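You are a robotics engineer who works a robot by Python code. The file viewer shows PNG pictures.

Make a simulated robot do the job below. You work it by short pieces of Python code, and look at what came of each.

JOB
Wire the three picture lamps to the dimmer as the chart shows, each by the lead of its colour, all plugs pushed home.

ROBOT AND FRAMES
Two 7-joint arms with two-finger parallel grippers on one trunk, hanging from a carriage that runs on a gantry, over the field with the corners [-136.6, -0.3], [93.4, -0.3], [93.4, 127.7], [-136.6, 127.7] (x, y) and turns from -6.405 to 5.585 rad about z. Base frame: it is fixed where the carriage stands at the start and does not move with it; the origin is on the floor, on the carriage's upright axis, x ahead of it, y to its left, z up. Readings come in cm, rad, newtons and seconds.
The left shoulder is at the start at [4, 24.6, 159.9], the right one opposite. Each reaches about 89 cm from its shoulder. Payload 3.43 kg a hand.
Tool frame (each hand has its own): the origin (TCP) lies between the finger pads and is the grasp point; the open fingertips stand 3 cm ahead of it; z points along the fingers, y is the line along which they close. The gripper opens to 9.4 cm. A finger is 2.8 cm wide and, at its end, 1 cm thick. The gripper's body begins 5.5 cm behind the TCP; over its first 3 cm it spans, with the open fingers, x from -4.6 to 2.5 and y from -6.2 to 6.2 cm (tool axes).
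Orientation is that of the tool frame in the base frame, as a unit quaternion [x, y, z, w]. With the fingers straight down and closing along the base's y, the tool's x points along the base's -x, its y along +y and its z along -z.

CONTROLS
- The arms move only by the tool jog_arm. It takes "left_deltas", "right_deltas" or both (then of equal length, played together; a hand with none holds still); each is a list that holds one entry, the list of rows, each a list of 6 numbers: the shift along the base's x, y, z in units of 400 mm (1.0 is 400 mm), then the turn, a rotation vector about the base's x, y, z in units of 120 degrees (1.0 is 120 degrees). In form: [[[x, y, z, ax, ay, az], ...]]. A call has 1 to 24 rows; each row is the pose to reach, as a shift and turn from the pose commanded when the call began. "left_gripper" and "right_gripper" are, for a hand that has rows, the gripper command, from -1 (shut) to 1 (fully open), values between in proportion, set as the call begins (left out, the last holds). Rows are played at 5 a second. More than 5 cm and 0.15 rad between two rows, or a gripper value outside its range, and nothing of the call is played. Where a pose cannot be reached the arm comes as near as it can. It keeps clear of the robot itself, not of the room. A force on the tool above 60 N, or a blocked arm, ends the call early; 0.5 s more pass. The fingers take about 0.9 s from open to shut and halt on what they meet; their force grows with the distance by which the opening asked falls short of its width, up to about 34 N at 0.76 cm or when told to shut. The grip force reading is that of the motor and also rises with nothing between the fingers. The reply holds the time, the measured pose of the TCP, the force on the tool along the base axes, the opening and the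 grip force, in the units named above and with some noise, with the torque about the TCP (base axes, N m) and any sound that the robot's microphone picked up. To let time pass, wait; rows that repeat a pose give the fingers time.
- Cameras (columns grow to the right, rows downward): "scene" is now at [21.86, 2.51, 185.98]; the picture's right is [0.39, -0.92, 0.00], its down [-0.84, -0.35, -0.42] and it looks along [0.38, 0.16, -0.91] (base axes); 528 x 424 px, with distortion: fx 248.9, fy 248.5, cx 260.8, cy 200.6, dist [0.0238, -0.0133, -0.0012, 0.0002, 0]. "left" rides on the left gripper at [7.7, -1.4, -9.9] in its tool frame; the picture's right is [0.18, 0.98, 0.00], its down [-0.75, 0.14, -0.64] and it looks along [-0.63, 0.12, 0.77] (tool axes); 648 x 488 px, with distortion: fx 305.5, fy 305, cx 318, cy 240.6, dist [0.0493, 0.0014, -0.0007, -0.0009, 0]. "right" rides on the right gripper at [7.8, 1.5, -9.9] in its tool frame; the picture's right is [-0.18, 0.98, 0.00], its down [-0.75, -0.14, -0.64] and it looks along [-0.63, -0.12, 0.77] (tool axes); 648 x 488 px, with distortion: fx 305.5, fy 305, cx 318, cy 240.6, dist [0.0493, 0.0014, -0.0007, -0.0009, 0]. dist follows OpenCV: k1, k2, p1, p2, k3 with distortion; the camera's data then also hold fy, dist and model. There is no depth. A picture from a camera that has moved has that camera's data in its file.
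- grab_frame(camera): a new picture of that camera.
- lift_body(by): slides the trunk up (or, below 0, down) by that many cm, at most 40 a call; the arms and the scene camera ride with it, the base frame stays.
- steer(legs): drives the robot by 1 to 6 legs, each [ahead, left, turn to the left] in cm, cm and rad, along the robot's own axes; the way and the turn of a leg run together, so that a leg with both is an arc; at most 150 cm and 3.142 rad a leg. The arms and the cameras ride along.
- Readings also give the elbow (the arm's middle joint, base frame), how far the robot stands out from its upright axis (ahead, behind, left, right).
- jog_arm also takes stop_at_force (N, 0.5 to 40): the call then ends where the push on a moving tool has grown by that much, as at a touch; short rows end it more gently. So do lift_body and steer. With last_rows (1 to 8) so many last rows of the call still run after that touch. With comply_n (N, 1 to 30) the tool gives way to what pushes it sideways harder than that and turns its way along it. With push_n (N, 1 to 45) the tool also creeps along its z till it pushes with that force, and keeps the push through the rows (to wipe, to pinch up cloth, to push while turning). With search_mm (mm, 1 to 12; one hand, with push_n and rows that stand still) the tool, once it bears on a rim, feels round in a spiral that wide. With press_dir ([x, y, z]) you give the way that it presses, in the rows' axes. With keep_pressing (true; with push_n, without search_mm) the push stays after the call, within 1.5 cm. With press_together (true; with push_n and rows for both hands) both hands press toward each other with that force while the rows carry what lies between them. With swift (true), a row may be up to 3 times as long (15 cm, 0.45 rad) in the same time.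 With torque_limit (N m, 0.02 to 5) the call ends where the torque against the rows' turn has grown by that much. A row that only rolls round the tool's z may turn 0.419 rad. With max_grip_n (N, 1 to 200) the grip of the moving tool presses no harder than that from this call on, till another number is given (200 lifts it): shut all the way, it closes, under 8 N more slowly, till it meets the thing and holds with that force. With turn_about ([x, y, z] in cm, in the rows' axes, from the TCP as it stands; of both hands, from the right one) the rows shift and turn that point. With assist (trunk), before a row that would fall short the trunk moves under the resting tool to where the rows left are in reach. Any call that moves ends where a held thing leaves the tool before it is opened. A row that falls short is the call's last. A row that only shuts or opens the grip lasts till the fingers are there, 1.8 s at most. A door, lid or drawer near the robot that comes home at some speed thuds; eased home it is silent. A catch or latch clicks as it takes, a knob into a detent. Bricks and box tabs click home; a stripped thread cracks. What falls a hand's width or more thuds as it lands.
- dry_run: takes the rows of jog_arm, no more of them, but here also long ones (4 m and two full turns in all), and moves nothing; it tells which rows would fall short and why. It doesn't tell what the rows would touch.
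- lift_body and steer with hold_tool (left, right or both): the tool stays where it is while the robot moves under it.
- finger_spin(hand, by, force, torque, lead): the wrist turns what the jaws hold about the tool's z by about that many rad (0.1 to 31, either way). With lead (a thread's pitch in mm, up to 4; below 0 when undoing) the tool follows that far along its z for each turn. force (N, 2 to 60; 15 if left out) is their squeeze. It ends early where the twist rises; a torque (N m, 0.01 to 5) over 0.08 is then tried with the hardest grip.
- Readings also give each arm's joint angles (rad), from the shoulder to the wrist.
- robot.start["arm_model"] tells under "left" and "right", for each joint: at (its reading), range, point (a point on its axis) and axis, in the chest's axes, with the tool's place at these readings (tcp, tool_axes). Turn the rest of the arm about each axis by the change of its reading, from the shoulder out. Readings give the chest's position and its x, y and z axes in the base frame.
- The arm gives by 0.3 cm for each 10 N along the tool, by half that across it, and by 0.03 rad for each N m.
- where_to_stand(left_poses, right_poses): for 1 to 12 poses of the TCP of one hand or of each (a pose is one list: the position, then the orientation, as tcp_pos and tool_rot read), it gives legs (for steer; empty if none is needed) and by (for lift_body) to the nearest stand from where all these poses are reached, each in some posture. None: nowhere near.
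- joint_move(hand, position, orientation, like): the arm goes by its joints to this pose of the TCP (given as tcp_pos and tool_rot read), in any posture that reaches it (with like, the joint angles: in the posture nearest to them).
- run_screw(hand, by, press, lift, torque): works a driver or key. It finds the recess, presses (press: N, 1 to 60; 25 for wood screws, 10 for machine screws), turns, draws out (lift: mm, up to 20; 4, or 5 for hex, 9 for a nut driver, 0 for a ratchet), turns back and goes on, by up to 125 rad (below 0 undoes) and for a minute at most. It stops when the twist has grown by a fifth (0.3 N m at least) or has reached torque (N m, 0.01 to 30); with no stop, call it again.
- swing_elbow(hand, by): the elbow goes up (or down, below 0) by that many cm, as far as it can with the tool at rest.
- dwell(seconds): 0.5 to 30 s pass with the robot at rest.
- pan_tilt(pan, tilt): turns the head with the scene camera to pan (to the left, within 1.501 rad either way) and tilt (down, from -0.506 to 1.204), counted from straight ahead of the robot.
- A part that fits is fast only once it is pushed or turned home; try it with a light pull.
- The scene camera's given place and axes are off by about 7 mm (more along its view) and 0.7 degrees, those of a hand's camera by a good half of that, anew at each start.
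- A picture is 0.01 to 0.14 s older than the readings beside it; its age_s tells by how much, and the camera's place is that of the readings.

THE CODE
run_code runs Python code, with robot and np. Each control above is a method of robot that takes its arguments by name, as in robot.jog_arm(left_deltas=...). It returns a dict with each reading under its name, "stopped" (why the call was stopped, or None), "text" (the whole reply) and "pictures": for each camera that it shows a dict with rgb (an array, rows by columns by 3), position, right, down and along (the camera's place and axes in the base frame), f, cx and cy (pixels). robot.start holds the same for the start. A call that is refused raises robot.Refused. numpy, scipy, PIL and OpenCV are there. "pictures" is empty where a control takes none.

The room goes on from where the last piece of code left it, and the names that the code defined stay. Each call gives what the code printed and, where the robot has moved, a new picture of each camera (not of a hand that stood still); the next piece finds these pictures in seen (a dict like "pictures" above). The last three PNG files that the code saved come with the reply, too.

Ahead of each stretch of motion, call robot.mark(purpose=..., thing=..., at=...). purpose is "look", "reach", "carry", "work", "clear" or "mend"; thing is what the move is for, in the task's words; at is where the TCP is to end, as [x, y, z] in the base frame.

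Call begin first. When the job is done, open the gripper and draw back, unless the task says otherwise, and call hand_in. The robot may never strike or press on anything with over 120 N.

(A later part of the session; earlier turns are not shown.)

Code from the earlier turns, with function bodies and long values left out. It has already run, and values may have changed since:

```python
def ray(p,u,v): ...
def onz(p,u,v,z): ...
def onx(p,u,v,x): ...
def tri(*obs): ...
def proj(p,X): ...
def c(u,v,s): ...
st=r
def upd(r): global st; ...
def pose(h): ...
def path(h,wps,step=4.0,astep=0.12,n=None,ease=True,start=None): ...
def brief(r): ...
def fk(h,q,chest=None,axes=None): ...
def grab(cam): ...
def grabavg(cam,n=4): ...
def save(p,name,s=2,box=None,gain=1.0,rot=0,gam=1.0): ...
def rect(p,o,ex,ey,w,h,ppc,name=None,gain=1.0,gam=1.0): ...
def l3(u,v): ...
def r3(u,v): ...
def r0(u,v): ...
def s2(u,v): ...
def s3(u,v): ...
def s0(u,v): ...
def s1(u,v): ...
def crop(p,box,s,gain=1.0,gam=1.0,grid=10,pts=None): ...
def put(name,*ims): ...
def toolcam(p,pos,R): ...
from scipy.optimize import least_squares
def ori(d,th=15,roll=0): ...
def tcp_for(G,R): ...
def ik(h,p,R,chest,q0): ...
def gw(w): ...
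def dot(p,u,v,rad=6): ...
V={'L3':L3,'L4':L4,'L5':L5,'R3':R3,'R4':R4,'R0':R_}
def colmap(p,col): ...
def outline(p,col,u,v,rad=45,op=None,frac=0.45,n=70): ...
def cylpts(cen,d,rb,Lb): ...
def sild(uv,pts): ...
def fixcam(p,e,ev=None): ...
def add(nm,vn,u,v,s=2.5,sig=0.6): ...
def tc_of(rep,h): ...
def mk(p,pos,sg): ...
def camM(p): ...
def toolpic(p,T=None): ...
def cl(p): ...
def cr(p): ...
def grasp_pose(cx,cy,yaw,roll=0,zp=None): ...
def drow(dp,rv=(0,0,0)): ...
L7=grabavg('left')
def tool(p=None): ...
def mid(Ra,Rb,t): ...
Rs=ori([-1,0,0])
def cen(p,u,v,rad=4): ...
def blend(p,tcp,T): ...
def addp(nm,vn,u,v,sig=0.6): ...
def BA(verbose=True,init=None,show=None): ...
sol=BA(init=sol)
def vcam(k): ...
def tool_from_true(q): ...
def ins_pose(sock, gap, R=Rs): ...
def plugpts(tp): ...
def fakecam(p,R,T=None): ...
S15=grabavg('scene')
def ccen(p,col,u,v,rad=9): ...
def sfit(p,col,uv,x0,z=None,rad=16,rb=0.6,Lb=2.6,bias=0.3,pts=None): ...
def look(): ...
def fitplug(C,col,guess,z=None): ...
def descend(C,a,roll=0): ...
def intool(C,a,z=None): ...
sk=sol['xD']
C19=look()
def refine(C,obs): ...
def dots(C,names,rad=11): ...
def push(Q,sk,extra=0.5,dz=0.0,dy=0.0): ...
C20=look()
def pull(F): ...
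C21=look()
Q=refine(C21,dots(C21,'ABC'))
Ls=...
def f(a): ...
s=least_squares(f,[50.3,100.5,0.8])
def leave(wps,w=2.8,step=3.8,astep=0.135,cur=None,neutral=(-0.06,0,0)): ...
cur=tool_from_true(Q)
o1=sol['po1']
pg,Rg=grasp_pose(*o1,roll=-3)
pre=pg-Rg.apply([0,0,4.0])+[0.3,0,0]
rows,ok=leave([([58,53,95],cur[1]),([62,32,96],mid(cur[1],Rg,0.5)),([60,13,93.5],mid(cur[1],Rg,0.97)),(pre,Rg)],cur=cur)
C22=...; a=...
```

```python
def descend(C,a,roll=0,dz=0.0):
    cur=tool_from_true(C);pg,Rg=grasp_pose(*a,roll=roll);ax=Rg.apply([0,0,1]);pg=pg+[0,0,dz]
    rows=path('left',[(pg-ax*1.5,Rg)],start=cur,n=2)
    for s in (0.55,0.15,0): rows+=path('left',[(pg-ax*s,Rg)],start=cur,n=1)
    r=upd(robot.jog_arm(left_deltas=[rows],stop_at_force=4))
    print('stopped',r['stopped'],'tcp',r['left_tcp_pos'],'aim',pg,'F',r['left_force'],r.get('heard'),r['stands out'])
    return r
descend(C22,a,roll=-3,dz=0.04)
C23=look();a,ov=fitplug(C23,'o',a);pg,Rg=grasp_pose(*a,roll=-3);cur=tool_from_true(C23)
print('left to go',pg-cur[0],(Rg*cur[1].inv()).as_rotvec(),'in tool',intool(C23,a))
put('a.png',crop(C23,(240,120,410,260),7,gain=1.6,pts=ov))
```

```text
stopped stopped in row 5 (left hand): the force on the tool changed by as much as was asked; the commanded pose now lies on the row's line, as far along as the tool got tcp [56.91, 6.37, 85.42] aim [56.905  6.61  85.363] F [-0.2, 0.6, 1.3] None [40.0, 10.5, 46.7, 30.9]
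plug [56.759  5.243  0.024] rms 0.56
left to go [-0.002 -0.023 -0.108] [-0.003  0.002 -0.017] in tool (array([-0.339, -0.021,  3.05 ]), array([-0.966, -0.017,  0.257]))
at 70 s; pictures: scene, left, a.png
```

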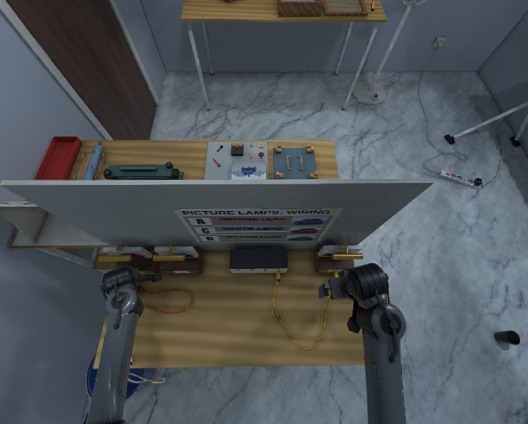

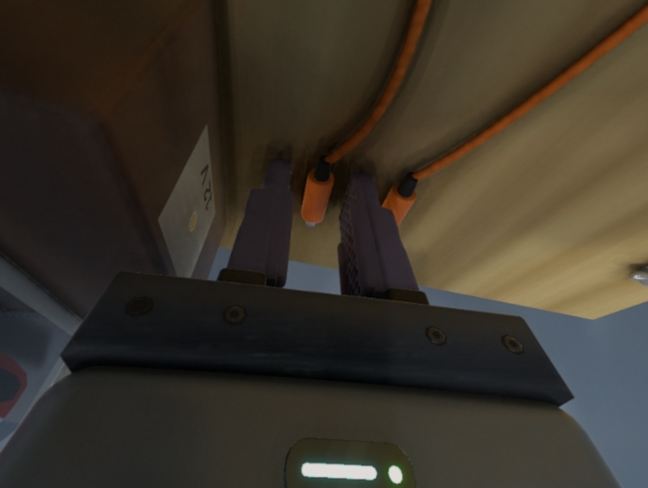

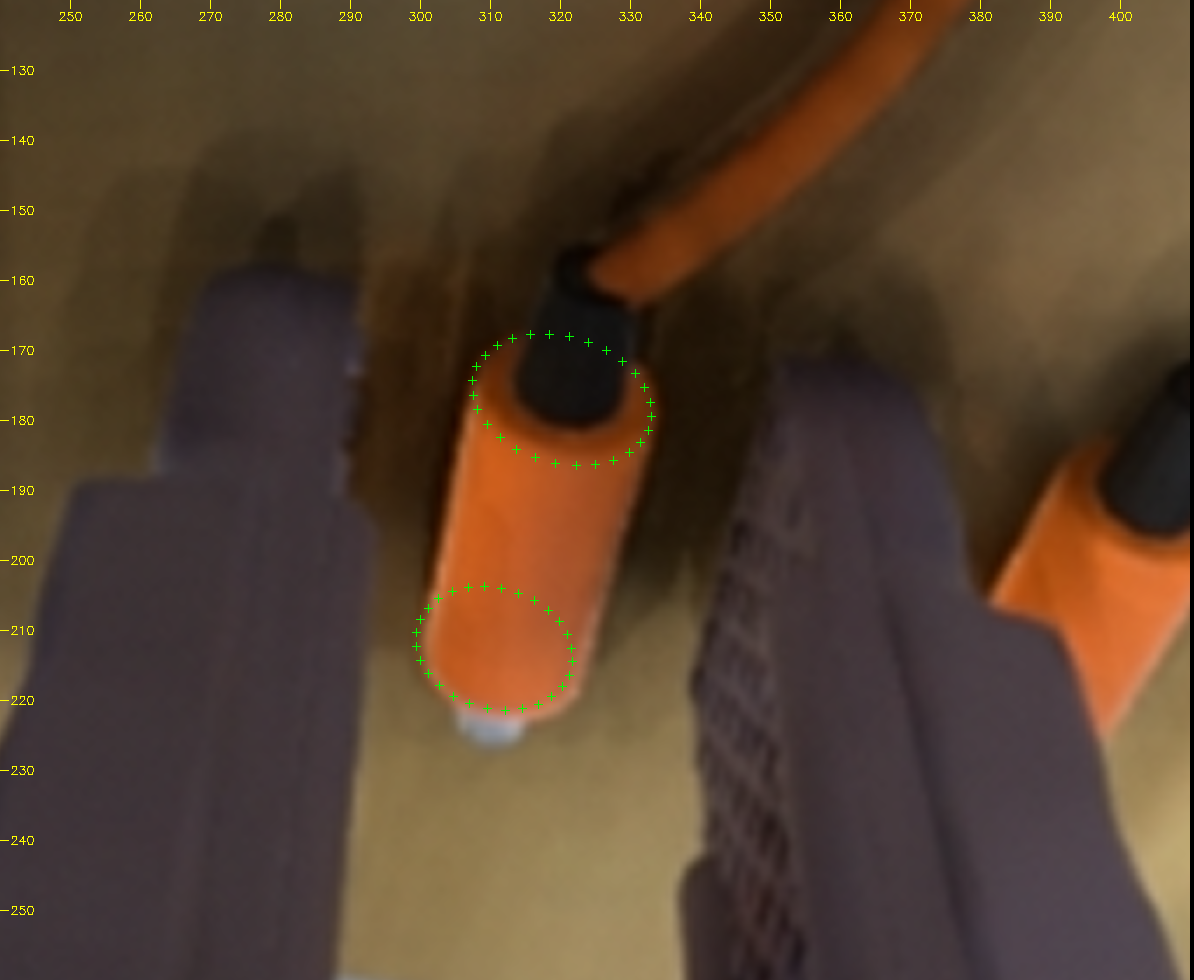

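```python
pg2,Rg2=grasp_pose(*a,roll=-1.5);rv=(Rg2*Rg.inv()).as_rotvec()
r=upd(robot.jog_arm(left_deltas=[[drow([-0.07,0.05,-0.06],rv)]*4],left_gripper=-1));brief(r)
C24=look();cur=tool_from_true(C24);print(cur[0])
put('a.png',crop(L7,(280,140,360,240),8,gain=1.6),crop(C24,(280,140,360,240),8,gain=2.2))
```

```text
stopped : None | time_s : 70.9 | left_tcp_pos : [56.81, 6.6, 85.26] | left_tool_rot : [0.685, 0.717, -0.099, 0.083] | left_force : [0.7, 0.3, 1.7] | left_mean force : [0.9, -0.1, 1.58] | left_ft_torque : [-0.01, 0.0, 0.04] | left_grip_width : 1.08 | left_finger_force : 34.0 | left_joint angles : [-0.143, 0.133, 0.164, 1.433, 0.321, -1.244, 1.168] | left_elbow : [89.7, 20.42, 115.3] | right_tcp_pos : [60.82, 73.24, 100.24] | right_tool_rot : [1.0, -0.001, -0.001, 0.001] | right_force : [-0.4, 1.4, 0.1] | right_mean force : [-0.17, 0.02, 0.09] | right_ft_torque : [0.02, -0.03, -0.01] | right_grip_width : 9.41 | right_finger_force : 0.1 | right_joint angles : [-0.335, -0.101, 0.089, 2.089, -0.361, -1.756, 0.239] | right_elbow : [96.34, 71.75, 116.14] | left joints allow a turn about the tool's z of : [6.283, -1.745] | trunk travel left (down, up) : [-64.2, 13.9] | robot x, y, heading : [92.26, 50.05, 3.137] | stands out : [40.3, 10.5, 46.6, 30.9] | chest position : [92.2, 50.02, 148.85] | head pan, tilt : [-0.002, 1.098] | 
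[56.788  6.596 85.306]
at 71 s; pictures: scene, left, a.png
```

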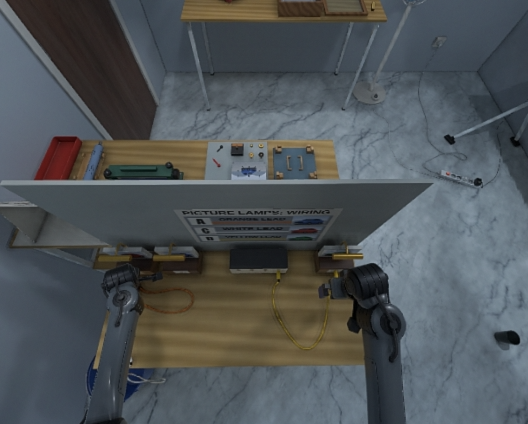

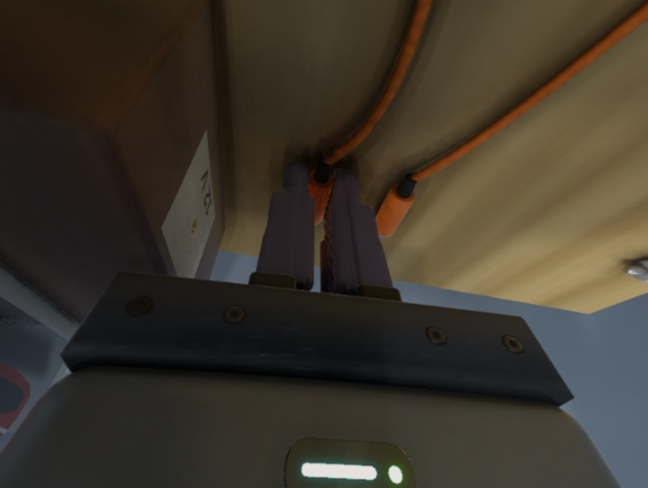

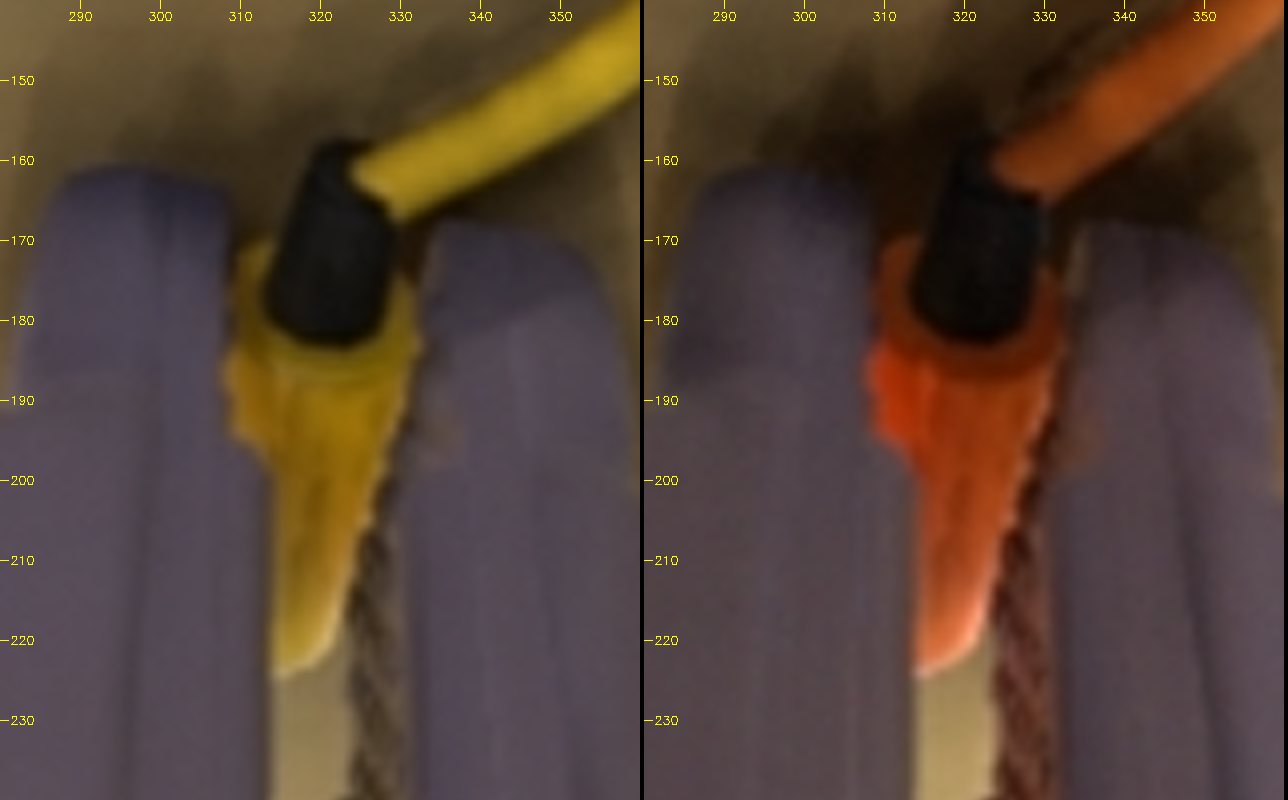

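```python
held={'zg':2.85,'front':1.65}
sk=sol['xA'];pp=ins_pose(sk,0.8)
wps=[(cur[0]+[0.6,0.6,3.0],cur[1]),([61,13,94],mid(cur[1],Rs,0.25)),([62,27,95],mid(cur[1],Rs,0.75)),([61,38.5,92],Rs),(pp+[2.0,0,0.3],Rs)]
rows=path('left',wps,start=cur,step=3.5,astep=0.135)+path('left',[(pp+[0.7,0,0],Rs)],start=cur,n=1)+path('left',[(pp,Rs)],start=cur,n=1)
d=robot.dry_run(left_deltas=[rows])['text'];print(len(rows),d)
if 'every row' in d:
    robot.mark(purpose="carry",thing="orange lead's first plug to dimmer socket A",at=[float(x) for x in pp])
    r=upd(robot.jog_arm(left_deltas=[rows]));brief(r)
    C25=look()
    G,d,tip=plugpts(tool_from_true(C25));print('tip',tip,d)
    put('b.png',crop(C25,(40,90,480,320),3.5,gain=1.6,pts=proj(C25,[tip]+[sol['x'+k] for k in('A','B','C','D','dBFL','dBFR','dTFL','dTFR')])))
    put('a.png',crop(C24,(280,140,360,240),8,gain=2.2),crop(C25,(280,140,360,240),8,gain=2.2))
```

```text
18 every row is in reach
stopped : None | time_s : 74.8 | left_tcp_pos : [56.01, 42.86, 89.21] | left_tool_rot : [0.991, -0.001, -0.133, -0.002] | left_force : [0.1, -0.2, 0.3] | left_ft_torque : [-0.03, -0.02, -0.03] | left_grip_width : 1.08 | left_finger_force : 34.1 | left_joint angles : [-0.026, 0.269, -0.784, 1.639, 0.066, -1.243, 0.757] | left_elbow : [86.73, 18.59, 115.39] | right_tcp_pos : [60.81, 73.26, 100.26] | right_tool_rot : [1.0, -0.001, -0.001, 0.001] | right_force : [-1.0, 0.0, 0.9] | right_ft_torque : [-0.03, 0.01, 0.01] | right_grip_width : 9.41 | right_finger_force : 0.0 | right_joint angles : [-0.335, -0.101, 0.089, 2.091, -0.361, -1.758, 0.239] | right_elbow : [96.34, 71.75, 116.14] | left joints allow a turn about the tool's z of : [6.109, -1.92] | trunk travel left (down, up) : [-64.2, 13.9] | robot x, y, heading : [92.26, 50.05, 3.137] | stands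 out : [39.0, 10.5, 39.3, 30.9] | chest position : [92.2, 50.03, 148.82] | head pan, tilt : [-0.002, 1.098] | 
tip [52.658 42.92  86.493] [-1.     0.     0.004]
at 75 s; pictures: scene, left, b.png, a.png
```

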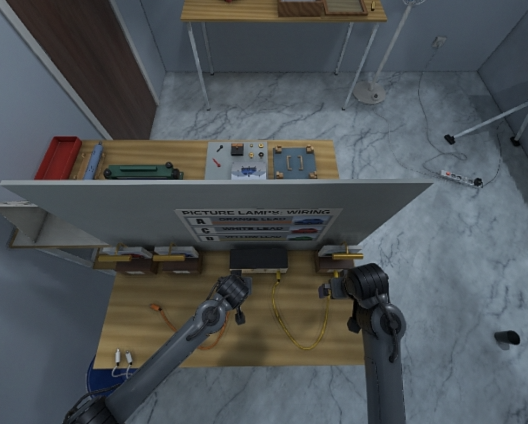

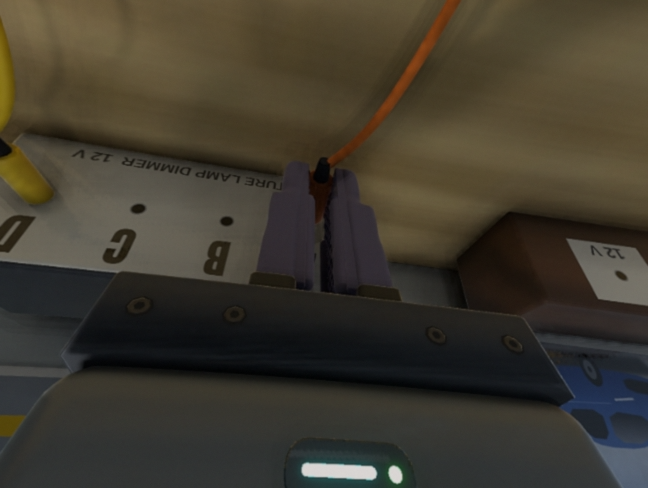

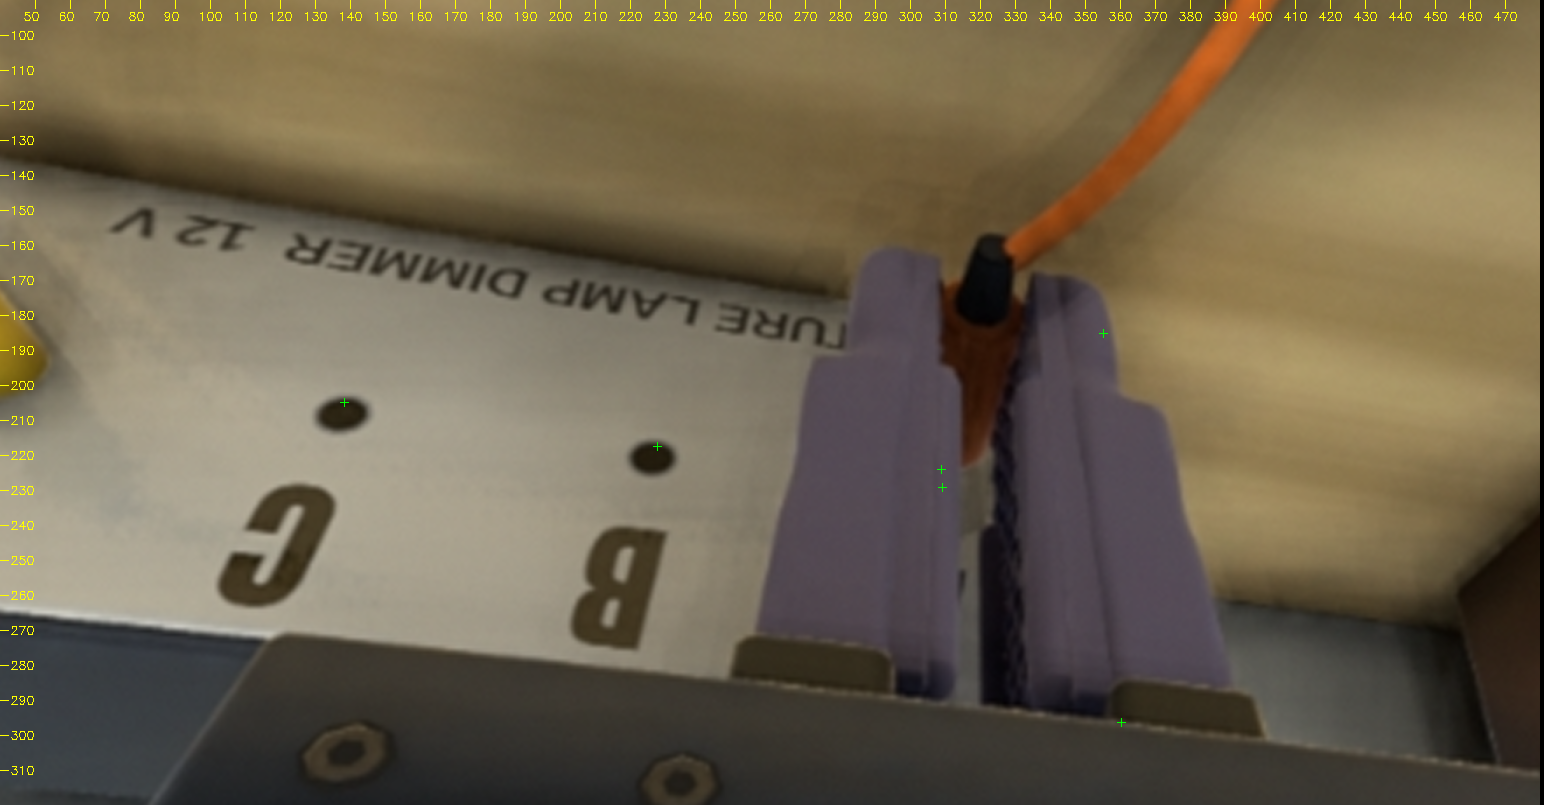

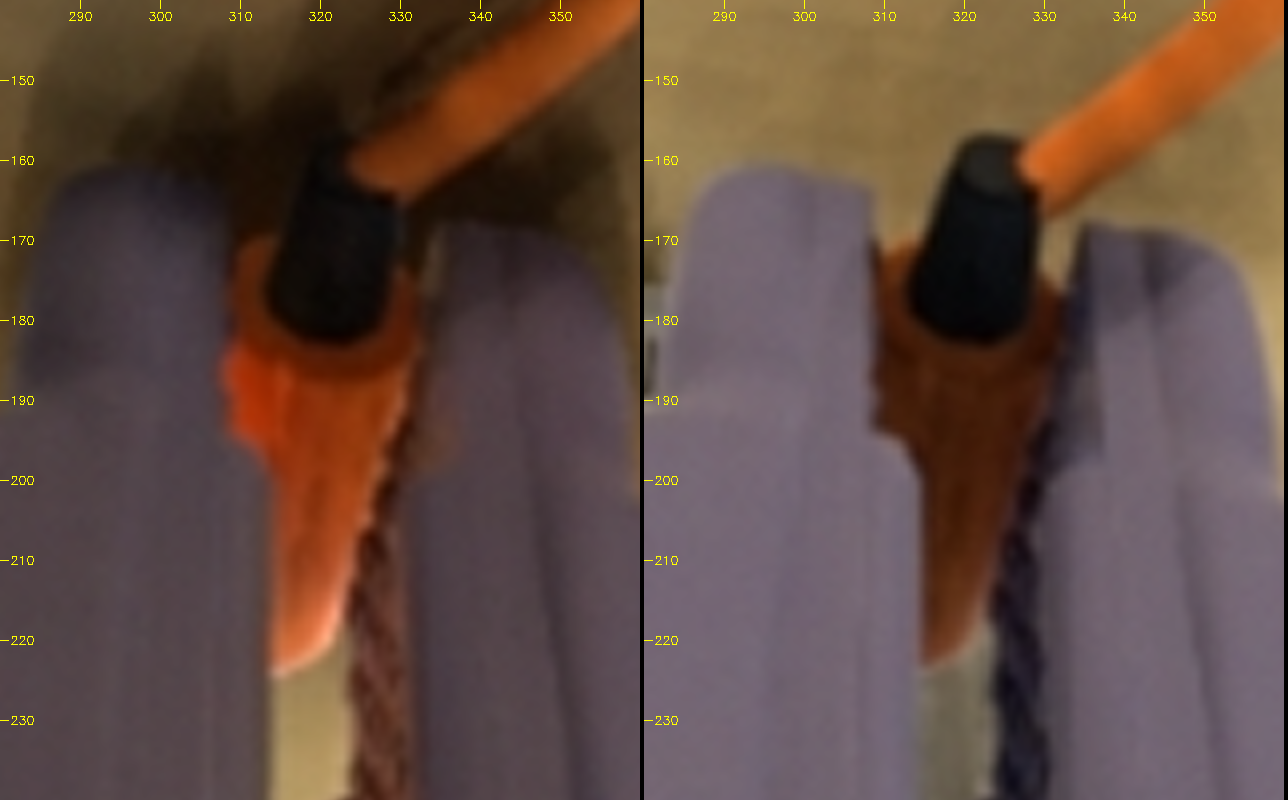

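```python
ob=dots(C25,'BC',rad=13)+dots(C25,['blue'],rad=11);print(ob)
Q=refine(C25,ob)
robot.mark(purpose="work",thing="push the orange plug home in socket A",at=[54.6,42.8,89.15])
r=push(Q,sk,extra=0.4,dz=-0.02)
C26=look();Q=refine(C26,dots(C26,'BC',rad=14));print('tip',plugpts(tool_from_true(Q))[2])
put('b.png',crop(C26,(40,90,480,320),3.5,gain=1.6))
```

```text
[('B', (226.34022200700284, 220.82505773672054), 0.4), ('C', (137.7852184675718, 208.28904398601418), 0.4), ('blue', (620.6876721311476, 275.16173770491804), 0.4)]
refine [ 0.191 -0.043 -0.069  0.    -0.001  0.001] res [ 0.191 -0.016 -0.166 -0.039  0.062 -0.095]
tip [52.863 42.868 86.408] d [-1.    -0.001  0.003] gap 0.8035900973897512 ey,ez -0.056903106246963375 -0.03718458919955879
stopped None tcp [54.51, 42.81, 89.09] went 1.5 F [7.0, 0.4, 4.2] [8.24, 0.53, 3.73] heard snap w 1.08
refine [ 0.033  0.014 -0.007  0.    -0.    -0.   ] res [ 0.049 -0.06  -0.051  0.037]
tip [51.229 42.818 86.352]
at 77 s; pictures: scene, left, b.png
```

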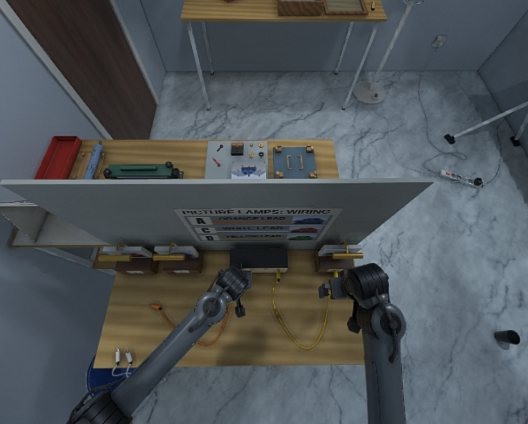

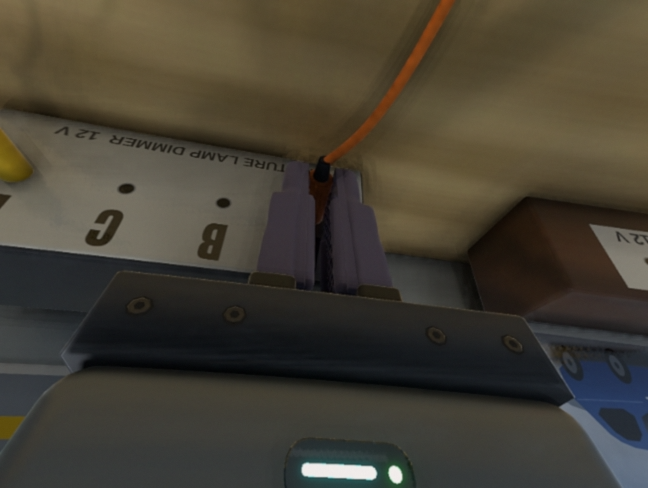

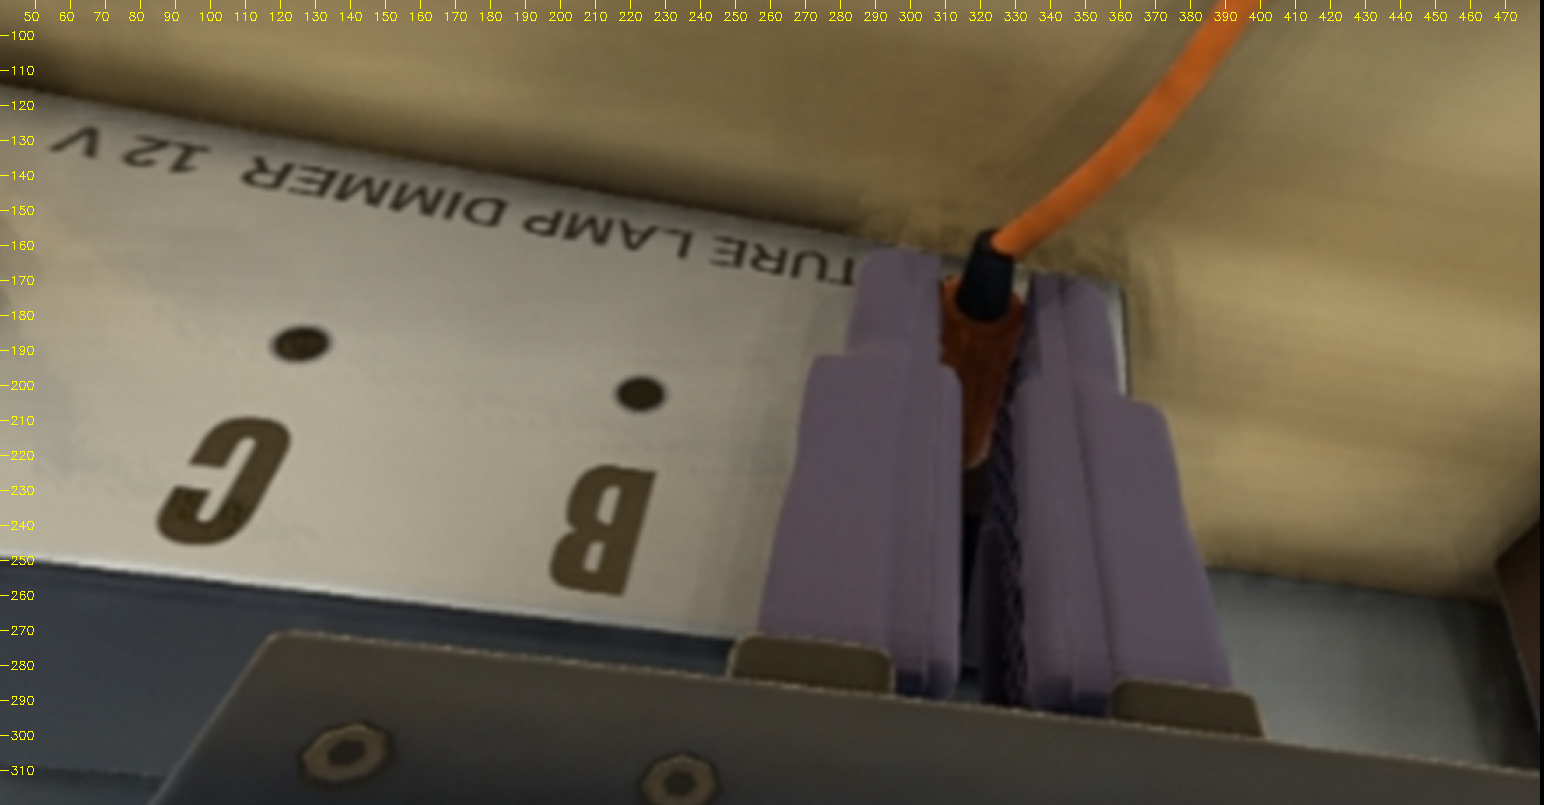

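```python
robot.mark(purpose="work",thing="light pull on the orange plug in A",at=[54.6,42.8,89.12])
r=pull(9.8)
C27=look();Q=refine(C27,dots(C27,'BC',rad=14));print('tip',plugpts(tool_from_true(Q))[2])
S27=grabavg('scene')
a2,e,pts=sfit(S27,'o',(155,307),[63,15,-0.6],rad=14);print(a2,e)
put('b.png',crop(S27,(90,250,300,400),7,gain=1.5,pts=pts[::4]))
print('bias ref',sfit(S15,'o',(130,300),[60.7,5,0])[0],sol['po2'])
```

```text
pull: stopped None tcp [54.53, 42.82, 89.06] F [-2.2, 1.0, -0.7] [-1.77, 0.85, -0.11] heard None
refine [ 0.024 -0.022  0.012 -0.    -0.     0.   ] res [ 0.106 -0.    -0.079  0.   ]
tip [51.255 42.816 86.363]
[62.952 14.106 -0.373] 0.32393222633523633
bias ref [60.665  5.285  0.03 ] [60.737  5.549  0.058]
at 78 s; pictures: scene, b.png
```

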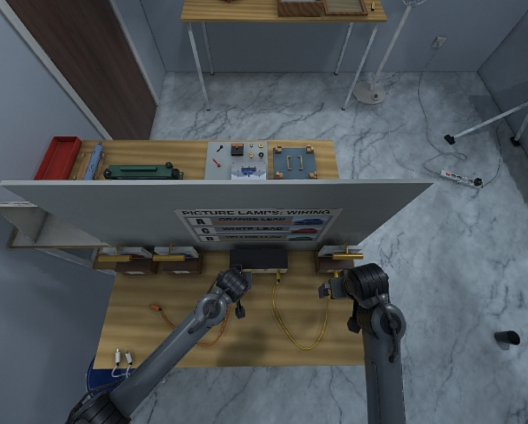

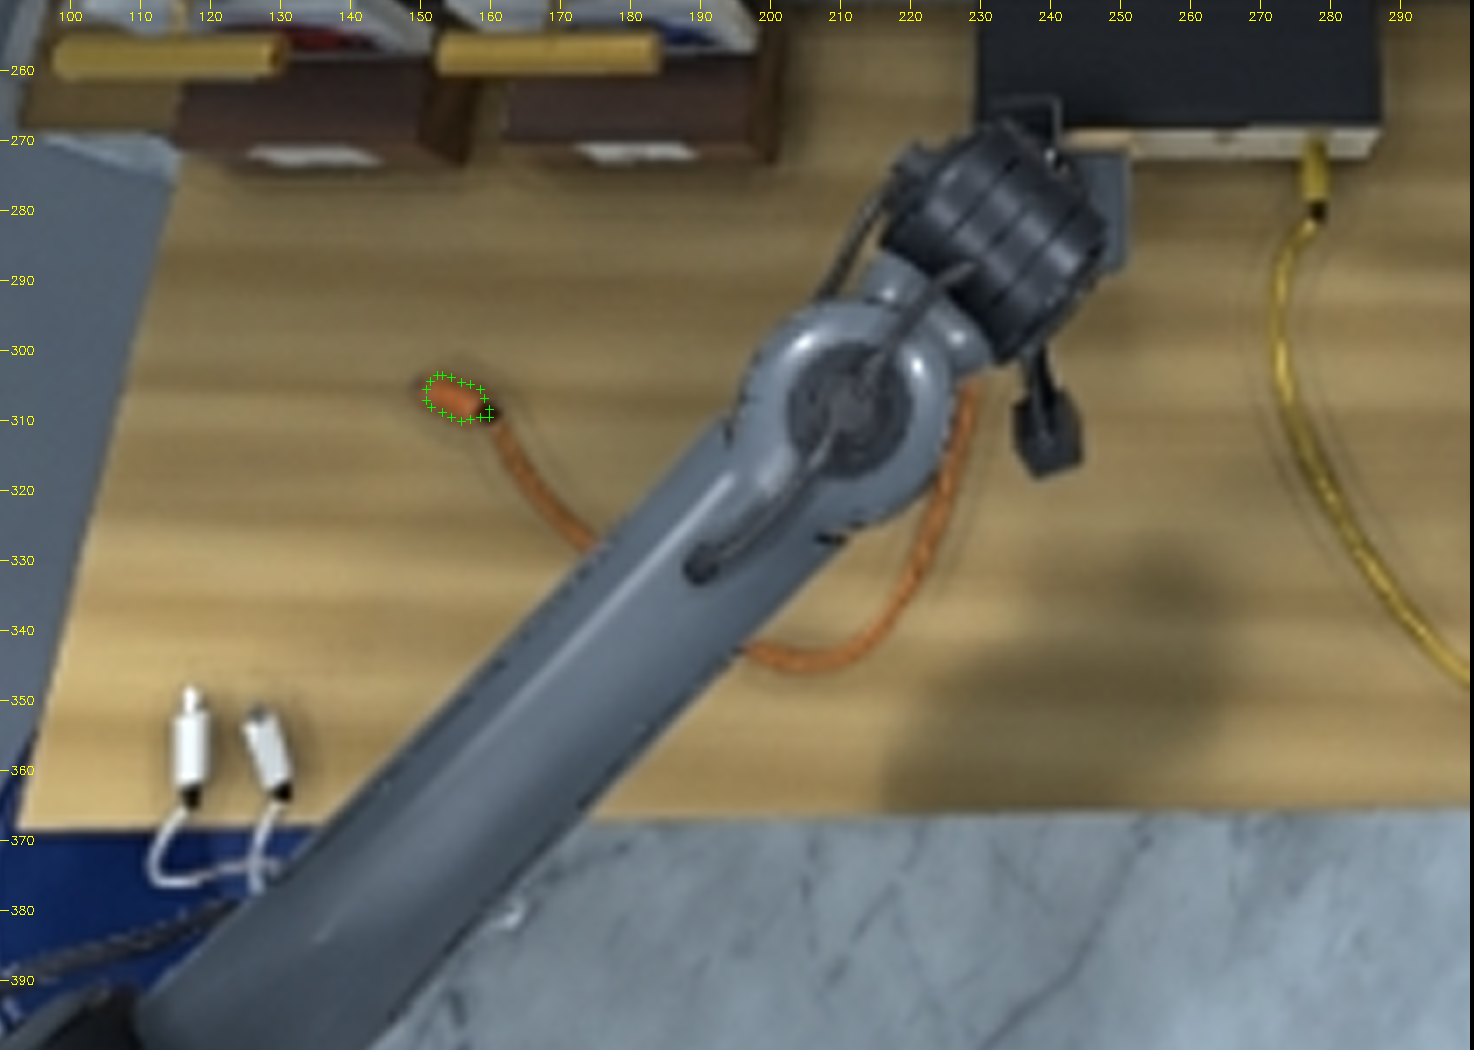

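```python
cur=tool_from_true(Q)
g=[63.0,14.4,-0.37];pg,Rg=grasp_pose(*g);pre=pg-Rg.apply([0,0,4.0])
rows,ok=leave([([57.5,39.5,94],cur[1]),([62.5,23,93.5],mid(cur[1],Rg,0.75)),(pre,Rg)],cur=cur,neutral=(-0.08,0,0))
if ok:
    robot.mark(purpose="reach",thing="orange lead's second plug (after letting go of the one in A)",at=[float(x) for x in pg])
    r=upd(robot.jog_arm(left_deltas=[rows],left_gripper=gw(2.8)));brief(r)
    C28=look();a,ov=fitplug(C28,'o',g)
    put('a.png',crop(C28,(240,100,410,260),7,gain=1.6,pts=ov))
```

```text
14 every row is in reach
stopped : None | time_s : 82.0 | left_tcp_pos : [63.75, 16.25, 89.19] | left_tool_rot : [0.818, 0.56, -0.105, 0.071] | left_force : [-0.1, -0.6, 0.5] | left_ft_torque : [-0.01, -0.02, 0.03] | left_grip_width : 2.79 | left_finger_force : 0.0 | left_joint angles : [-0.454, 0.237, -0.113, 1.838, 0.342, -1.297, 1.086] | left_elbow : [100.14, 18.03, 117.93] | right_tcp_pos : [60.87, 73.16, 100.33] | right_tool_rot : [1.0, -0.001, -0.001, 0.001] | right_force : [-0.6, 0.1, -0.4] | right_ft_torque : [-0.01, 0.01, -0.01] | right_grip_width : 9.41 | right_finger_force : 0.0 | right_joint angles : [-0.335, -0.101, 0.089, 2.089, -0.361, -1.758, 0.239] | right_elbow : [96.34, 71.75, 116.14] | left joints allow a turn about the tool's z of : [6.283, -1.571] | trunk travel left (down, up) : [-64.2, 13.9] | robot x, y, heading : [92.26, 50.05, 3.137] | stands out : [36.2, 14.5, 38.6, 30.9] | chest position : [92.27, 50.05, 148.82] | head pan, tilt : [-0.002, 1.098] | 
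plug [62.966 14.282 -0.353] rms 0.53
at 82 s; pictures: scene, left, a.png
```

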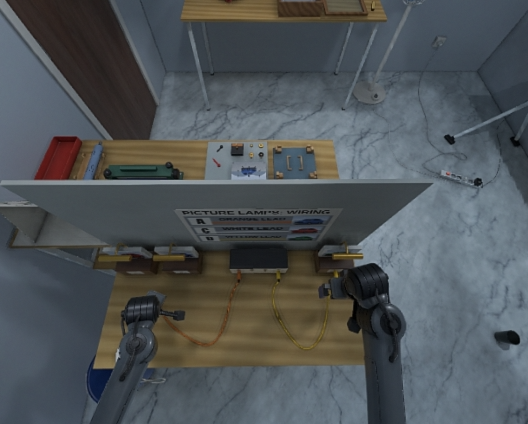

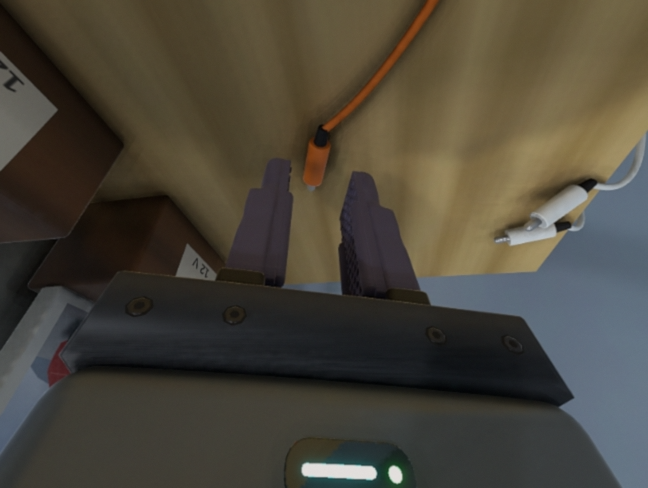

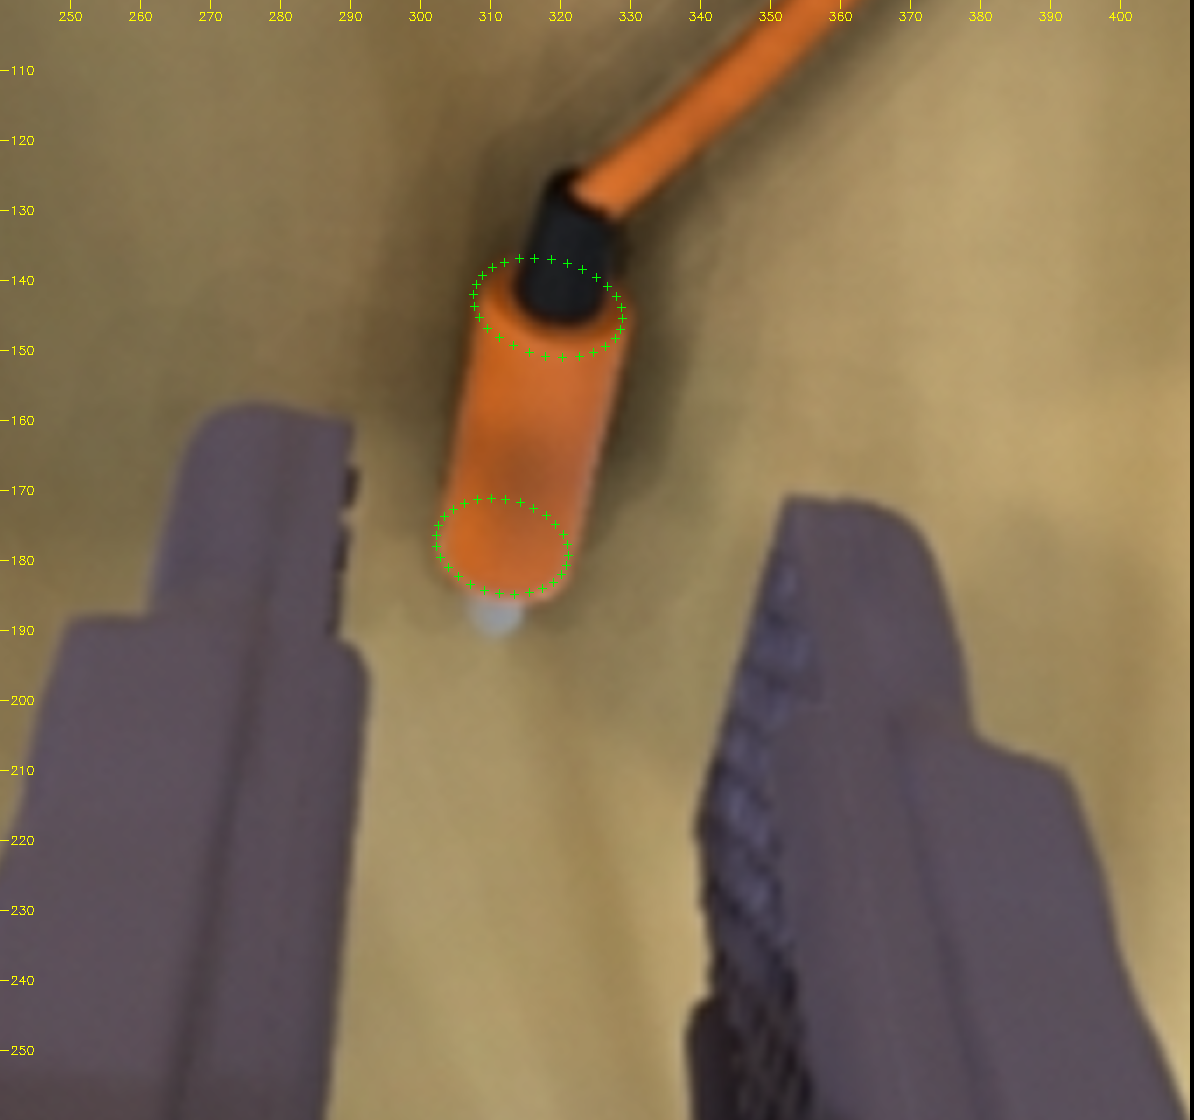

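```python
FRONT=1.75;descend(C28,a);FRONT=1.65
C29=look();a,ov=fitplug(C29,'o',a);pg,Rg=grasp_pose(*a);cur=tool_from_true(C29)
print('left to go',pg-cur[0],(Rg*cur[1].inv()).as_rotvec(),'in tool',intool(C29,a))
put('a.png',crop(C29,(240,120,410,260),7,gain=1.6,pts=ov))
```

```text
stopped None tcp [63.41, 15.42, 85.39] aim [63.377 15.396 85.327] F [0.0, 0.2, -0.1] None [36.2, 13.2, 38.0, 30.9]
plug [63.027 14.284 -0.365] rms 0.64
left to go [ 0.053 -0.087 -0.062] [ 0.001 -0.    -0.011] in tool (array([-0.38 ,  0.067,  3.017]), array([-0.966, -0.011,  0.26 ]))
at 84 s; pictures: scene, left, a.png
```

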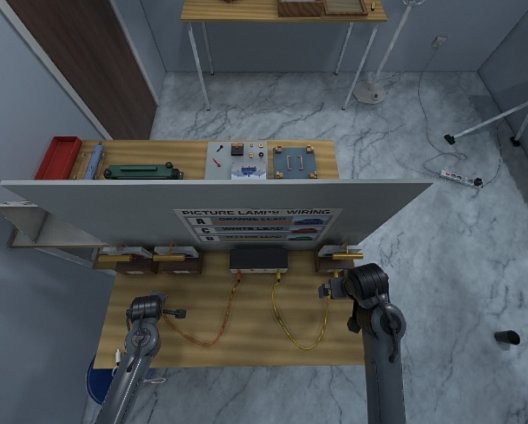

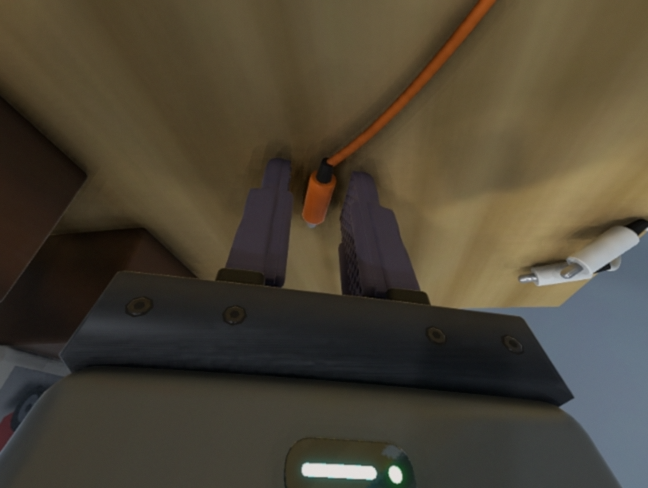

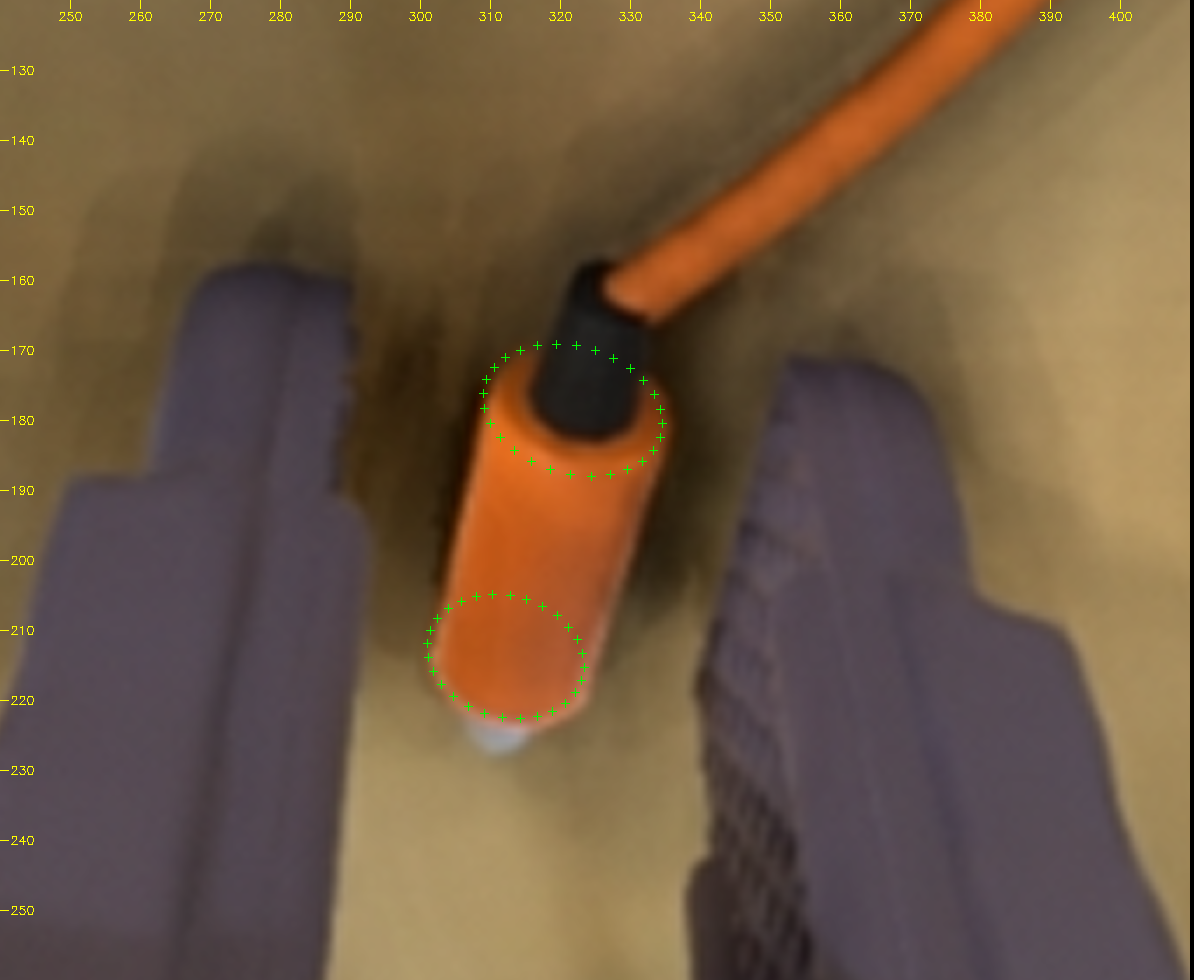

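```python
r=upd(robot.jog_arm(left_deltas=[[drow([0.03,-0.02,-0.05])]*4],left_gripper=-1));print(r['left_grip_width'],r['left_finger_force'],r['left_mean force'])
C30=look();cur=tool_from_true(C30);print(cur[0])
put('a.png',crop(L7,(280,140,360,240),8,gain=1.6),crop(C30,(280,140,360,240),8,gain=2.0))
if 1.0<r['left_grip_width']<1.15:
    sk=sol['xblue'];pp=ins_pose(sk,0.8)
    wps=[(cur[0]+[0,0.3,2.5],cur[1]),([61.5,20.5,90.5],mid(cur[1],Rs,0.8)),(pp+[2.0,0,0.2],Rs)]
    rows=path('left',wps,start=cur,step=3.0,astep=0.135)+path('left',[(pp+[0.7,0,0],Rs)],start=cur,n=1)+path('left',[(pp,Rs)],start=cur,n=1)
    d=robot.dry_run(left_deltas=[rows])['text'];print(len(rows),d)
    if 'every row' in d:
        robot.mark(purpose="carry",thing="orange lead's second plug to the blue car's lamp",at=[float(x) for x in pp])
        r=upd(robot.jog_arm(left_deltas=[rows]));brief(r)
        C31=look()
        G,d,tip=plugpts(tool_from_true(C31));print('tip',tip,d)
        put('b.png',crop(C31,(0,100,648,320),2.5,gain=1.7,pts=proj(C31,[tip]+[sol['x'+k] for k in('blue','red','bl1','bl2','bl3','bl4','rl2','dBFL','dTFL')])))
        put('c.png',crop(C31,(180,140,440,300),6,gain=2.0))
```

```text
1.11 34.1 [-1.0, -0.01, 1.44]
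[63.374 15.421 85.303]
13 every row is in reach
stopped : None | time_s : 88.4 | left_tcp_pos : [56.27, 22.74, 88.98] | left_tool_rot : [0.991, -0.001, -0.132, 0.001] | left_force : [0.5, 0.1, 1.7] | left_ft_torque : [0.01, -0.02, -0.01] | left_grip_width : 1.11 | left_finger_force : 33.4 | left_joint angles : [-0.307, 0.278, -0.07, 1.74, -0.429, -1.103, 0.602] | left_elbow : [95.29, 16.54, 116.66] | right_tcp_pos : [60.86, 73.2, 100.33] | right_tool_rot : [1.0, -0.001, -0.001, 0.001] | right_force : [0.5, 0.2, 0.1] | right_ft_torque : [-0.03, 0.01, -0.03] | right_grip_width : 9.41 | right_finger_force : 0.1 | right_joint angles : [-0.335, -0.099, 0.087, 2.089, -0.361, -1.756, 0.239] | right_elbow : [96.34, 71.75, 116.14] | left joints allow a turn about the tool's z of : [5.411, -1.571] | trunk travel left (down, up) : [-64.2, 13.9] | robot x, y, heading : [92.26, 50.05, 3.137] | stands out : [38.8, 10.5, 40.0, 30.9] | chest position : [92.27, 50.08, 148.85] | head pan, tilt : [-0.002, 1.098] | 
tip [52.921 22.787 86.304] [-1.    -0.     0.004]
at 88 s; pictures: scene, left, a.png, b.png, c.png
```

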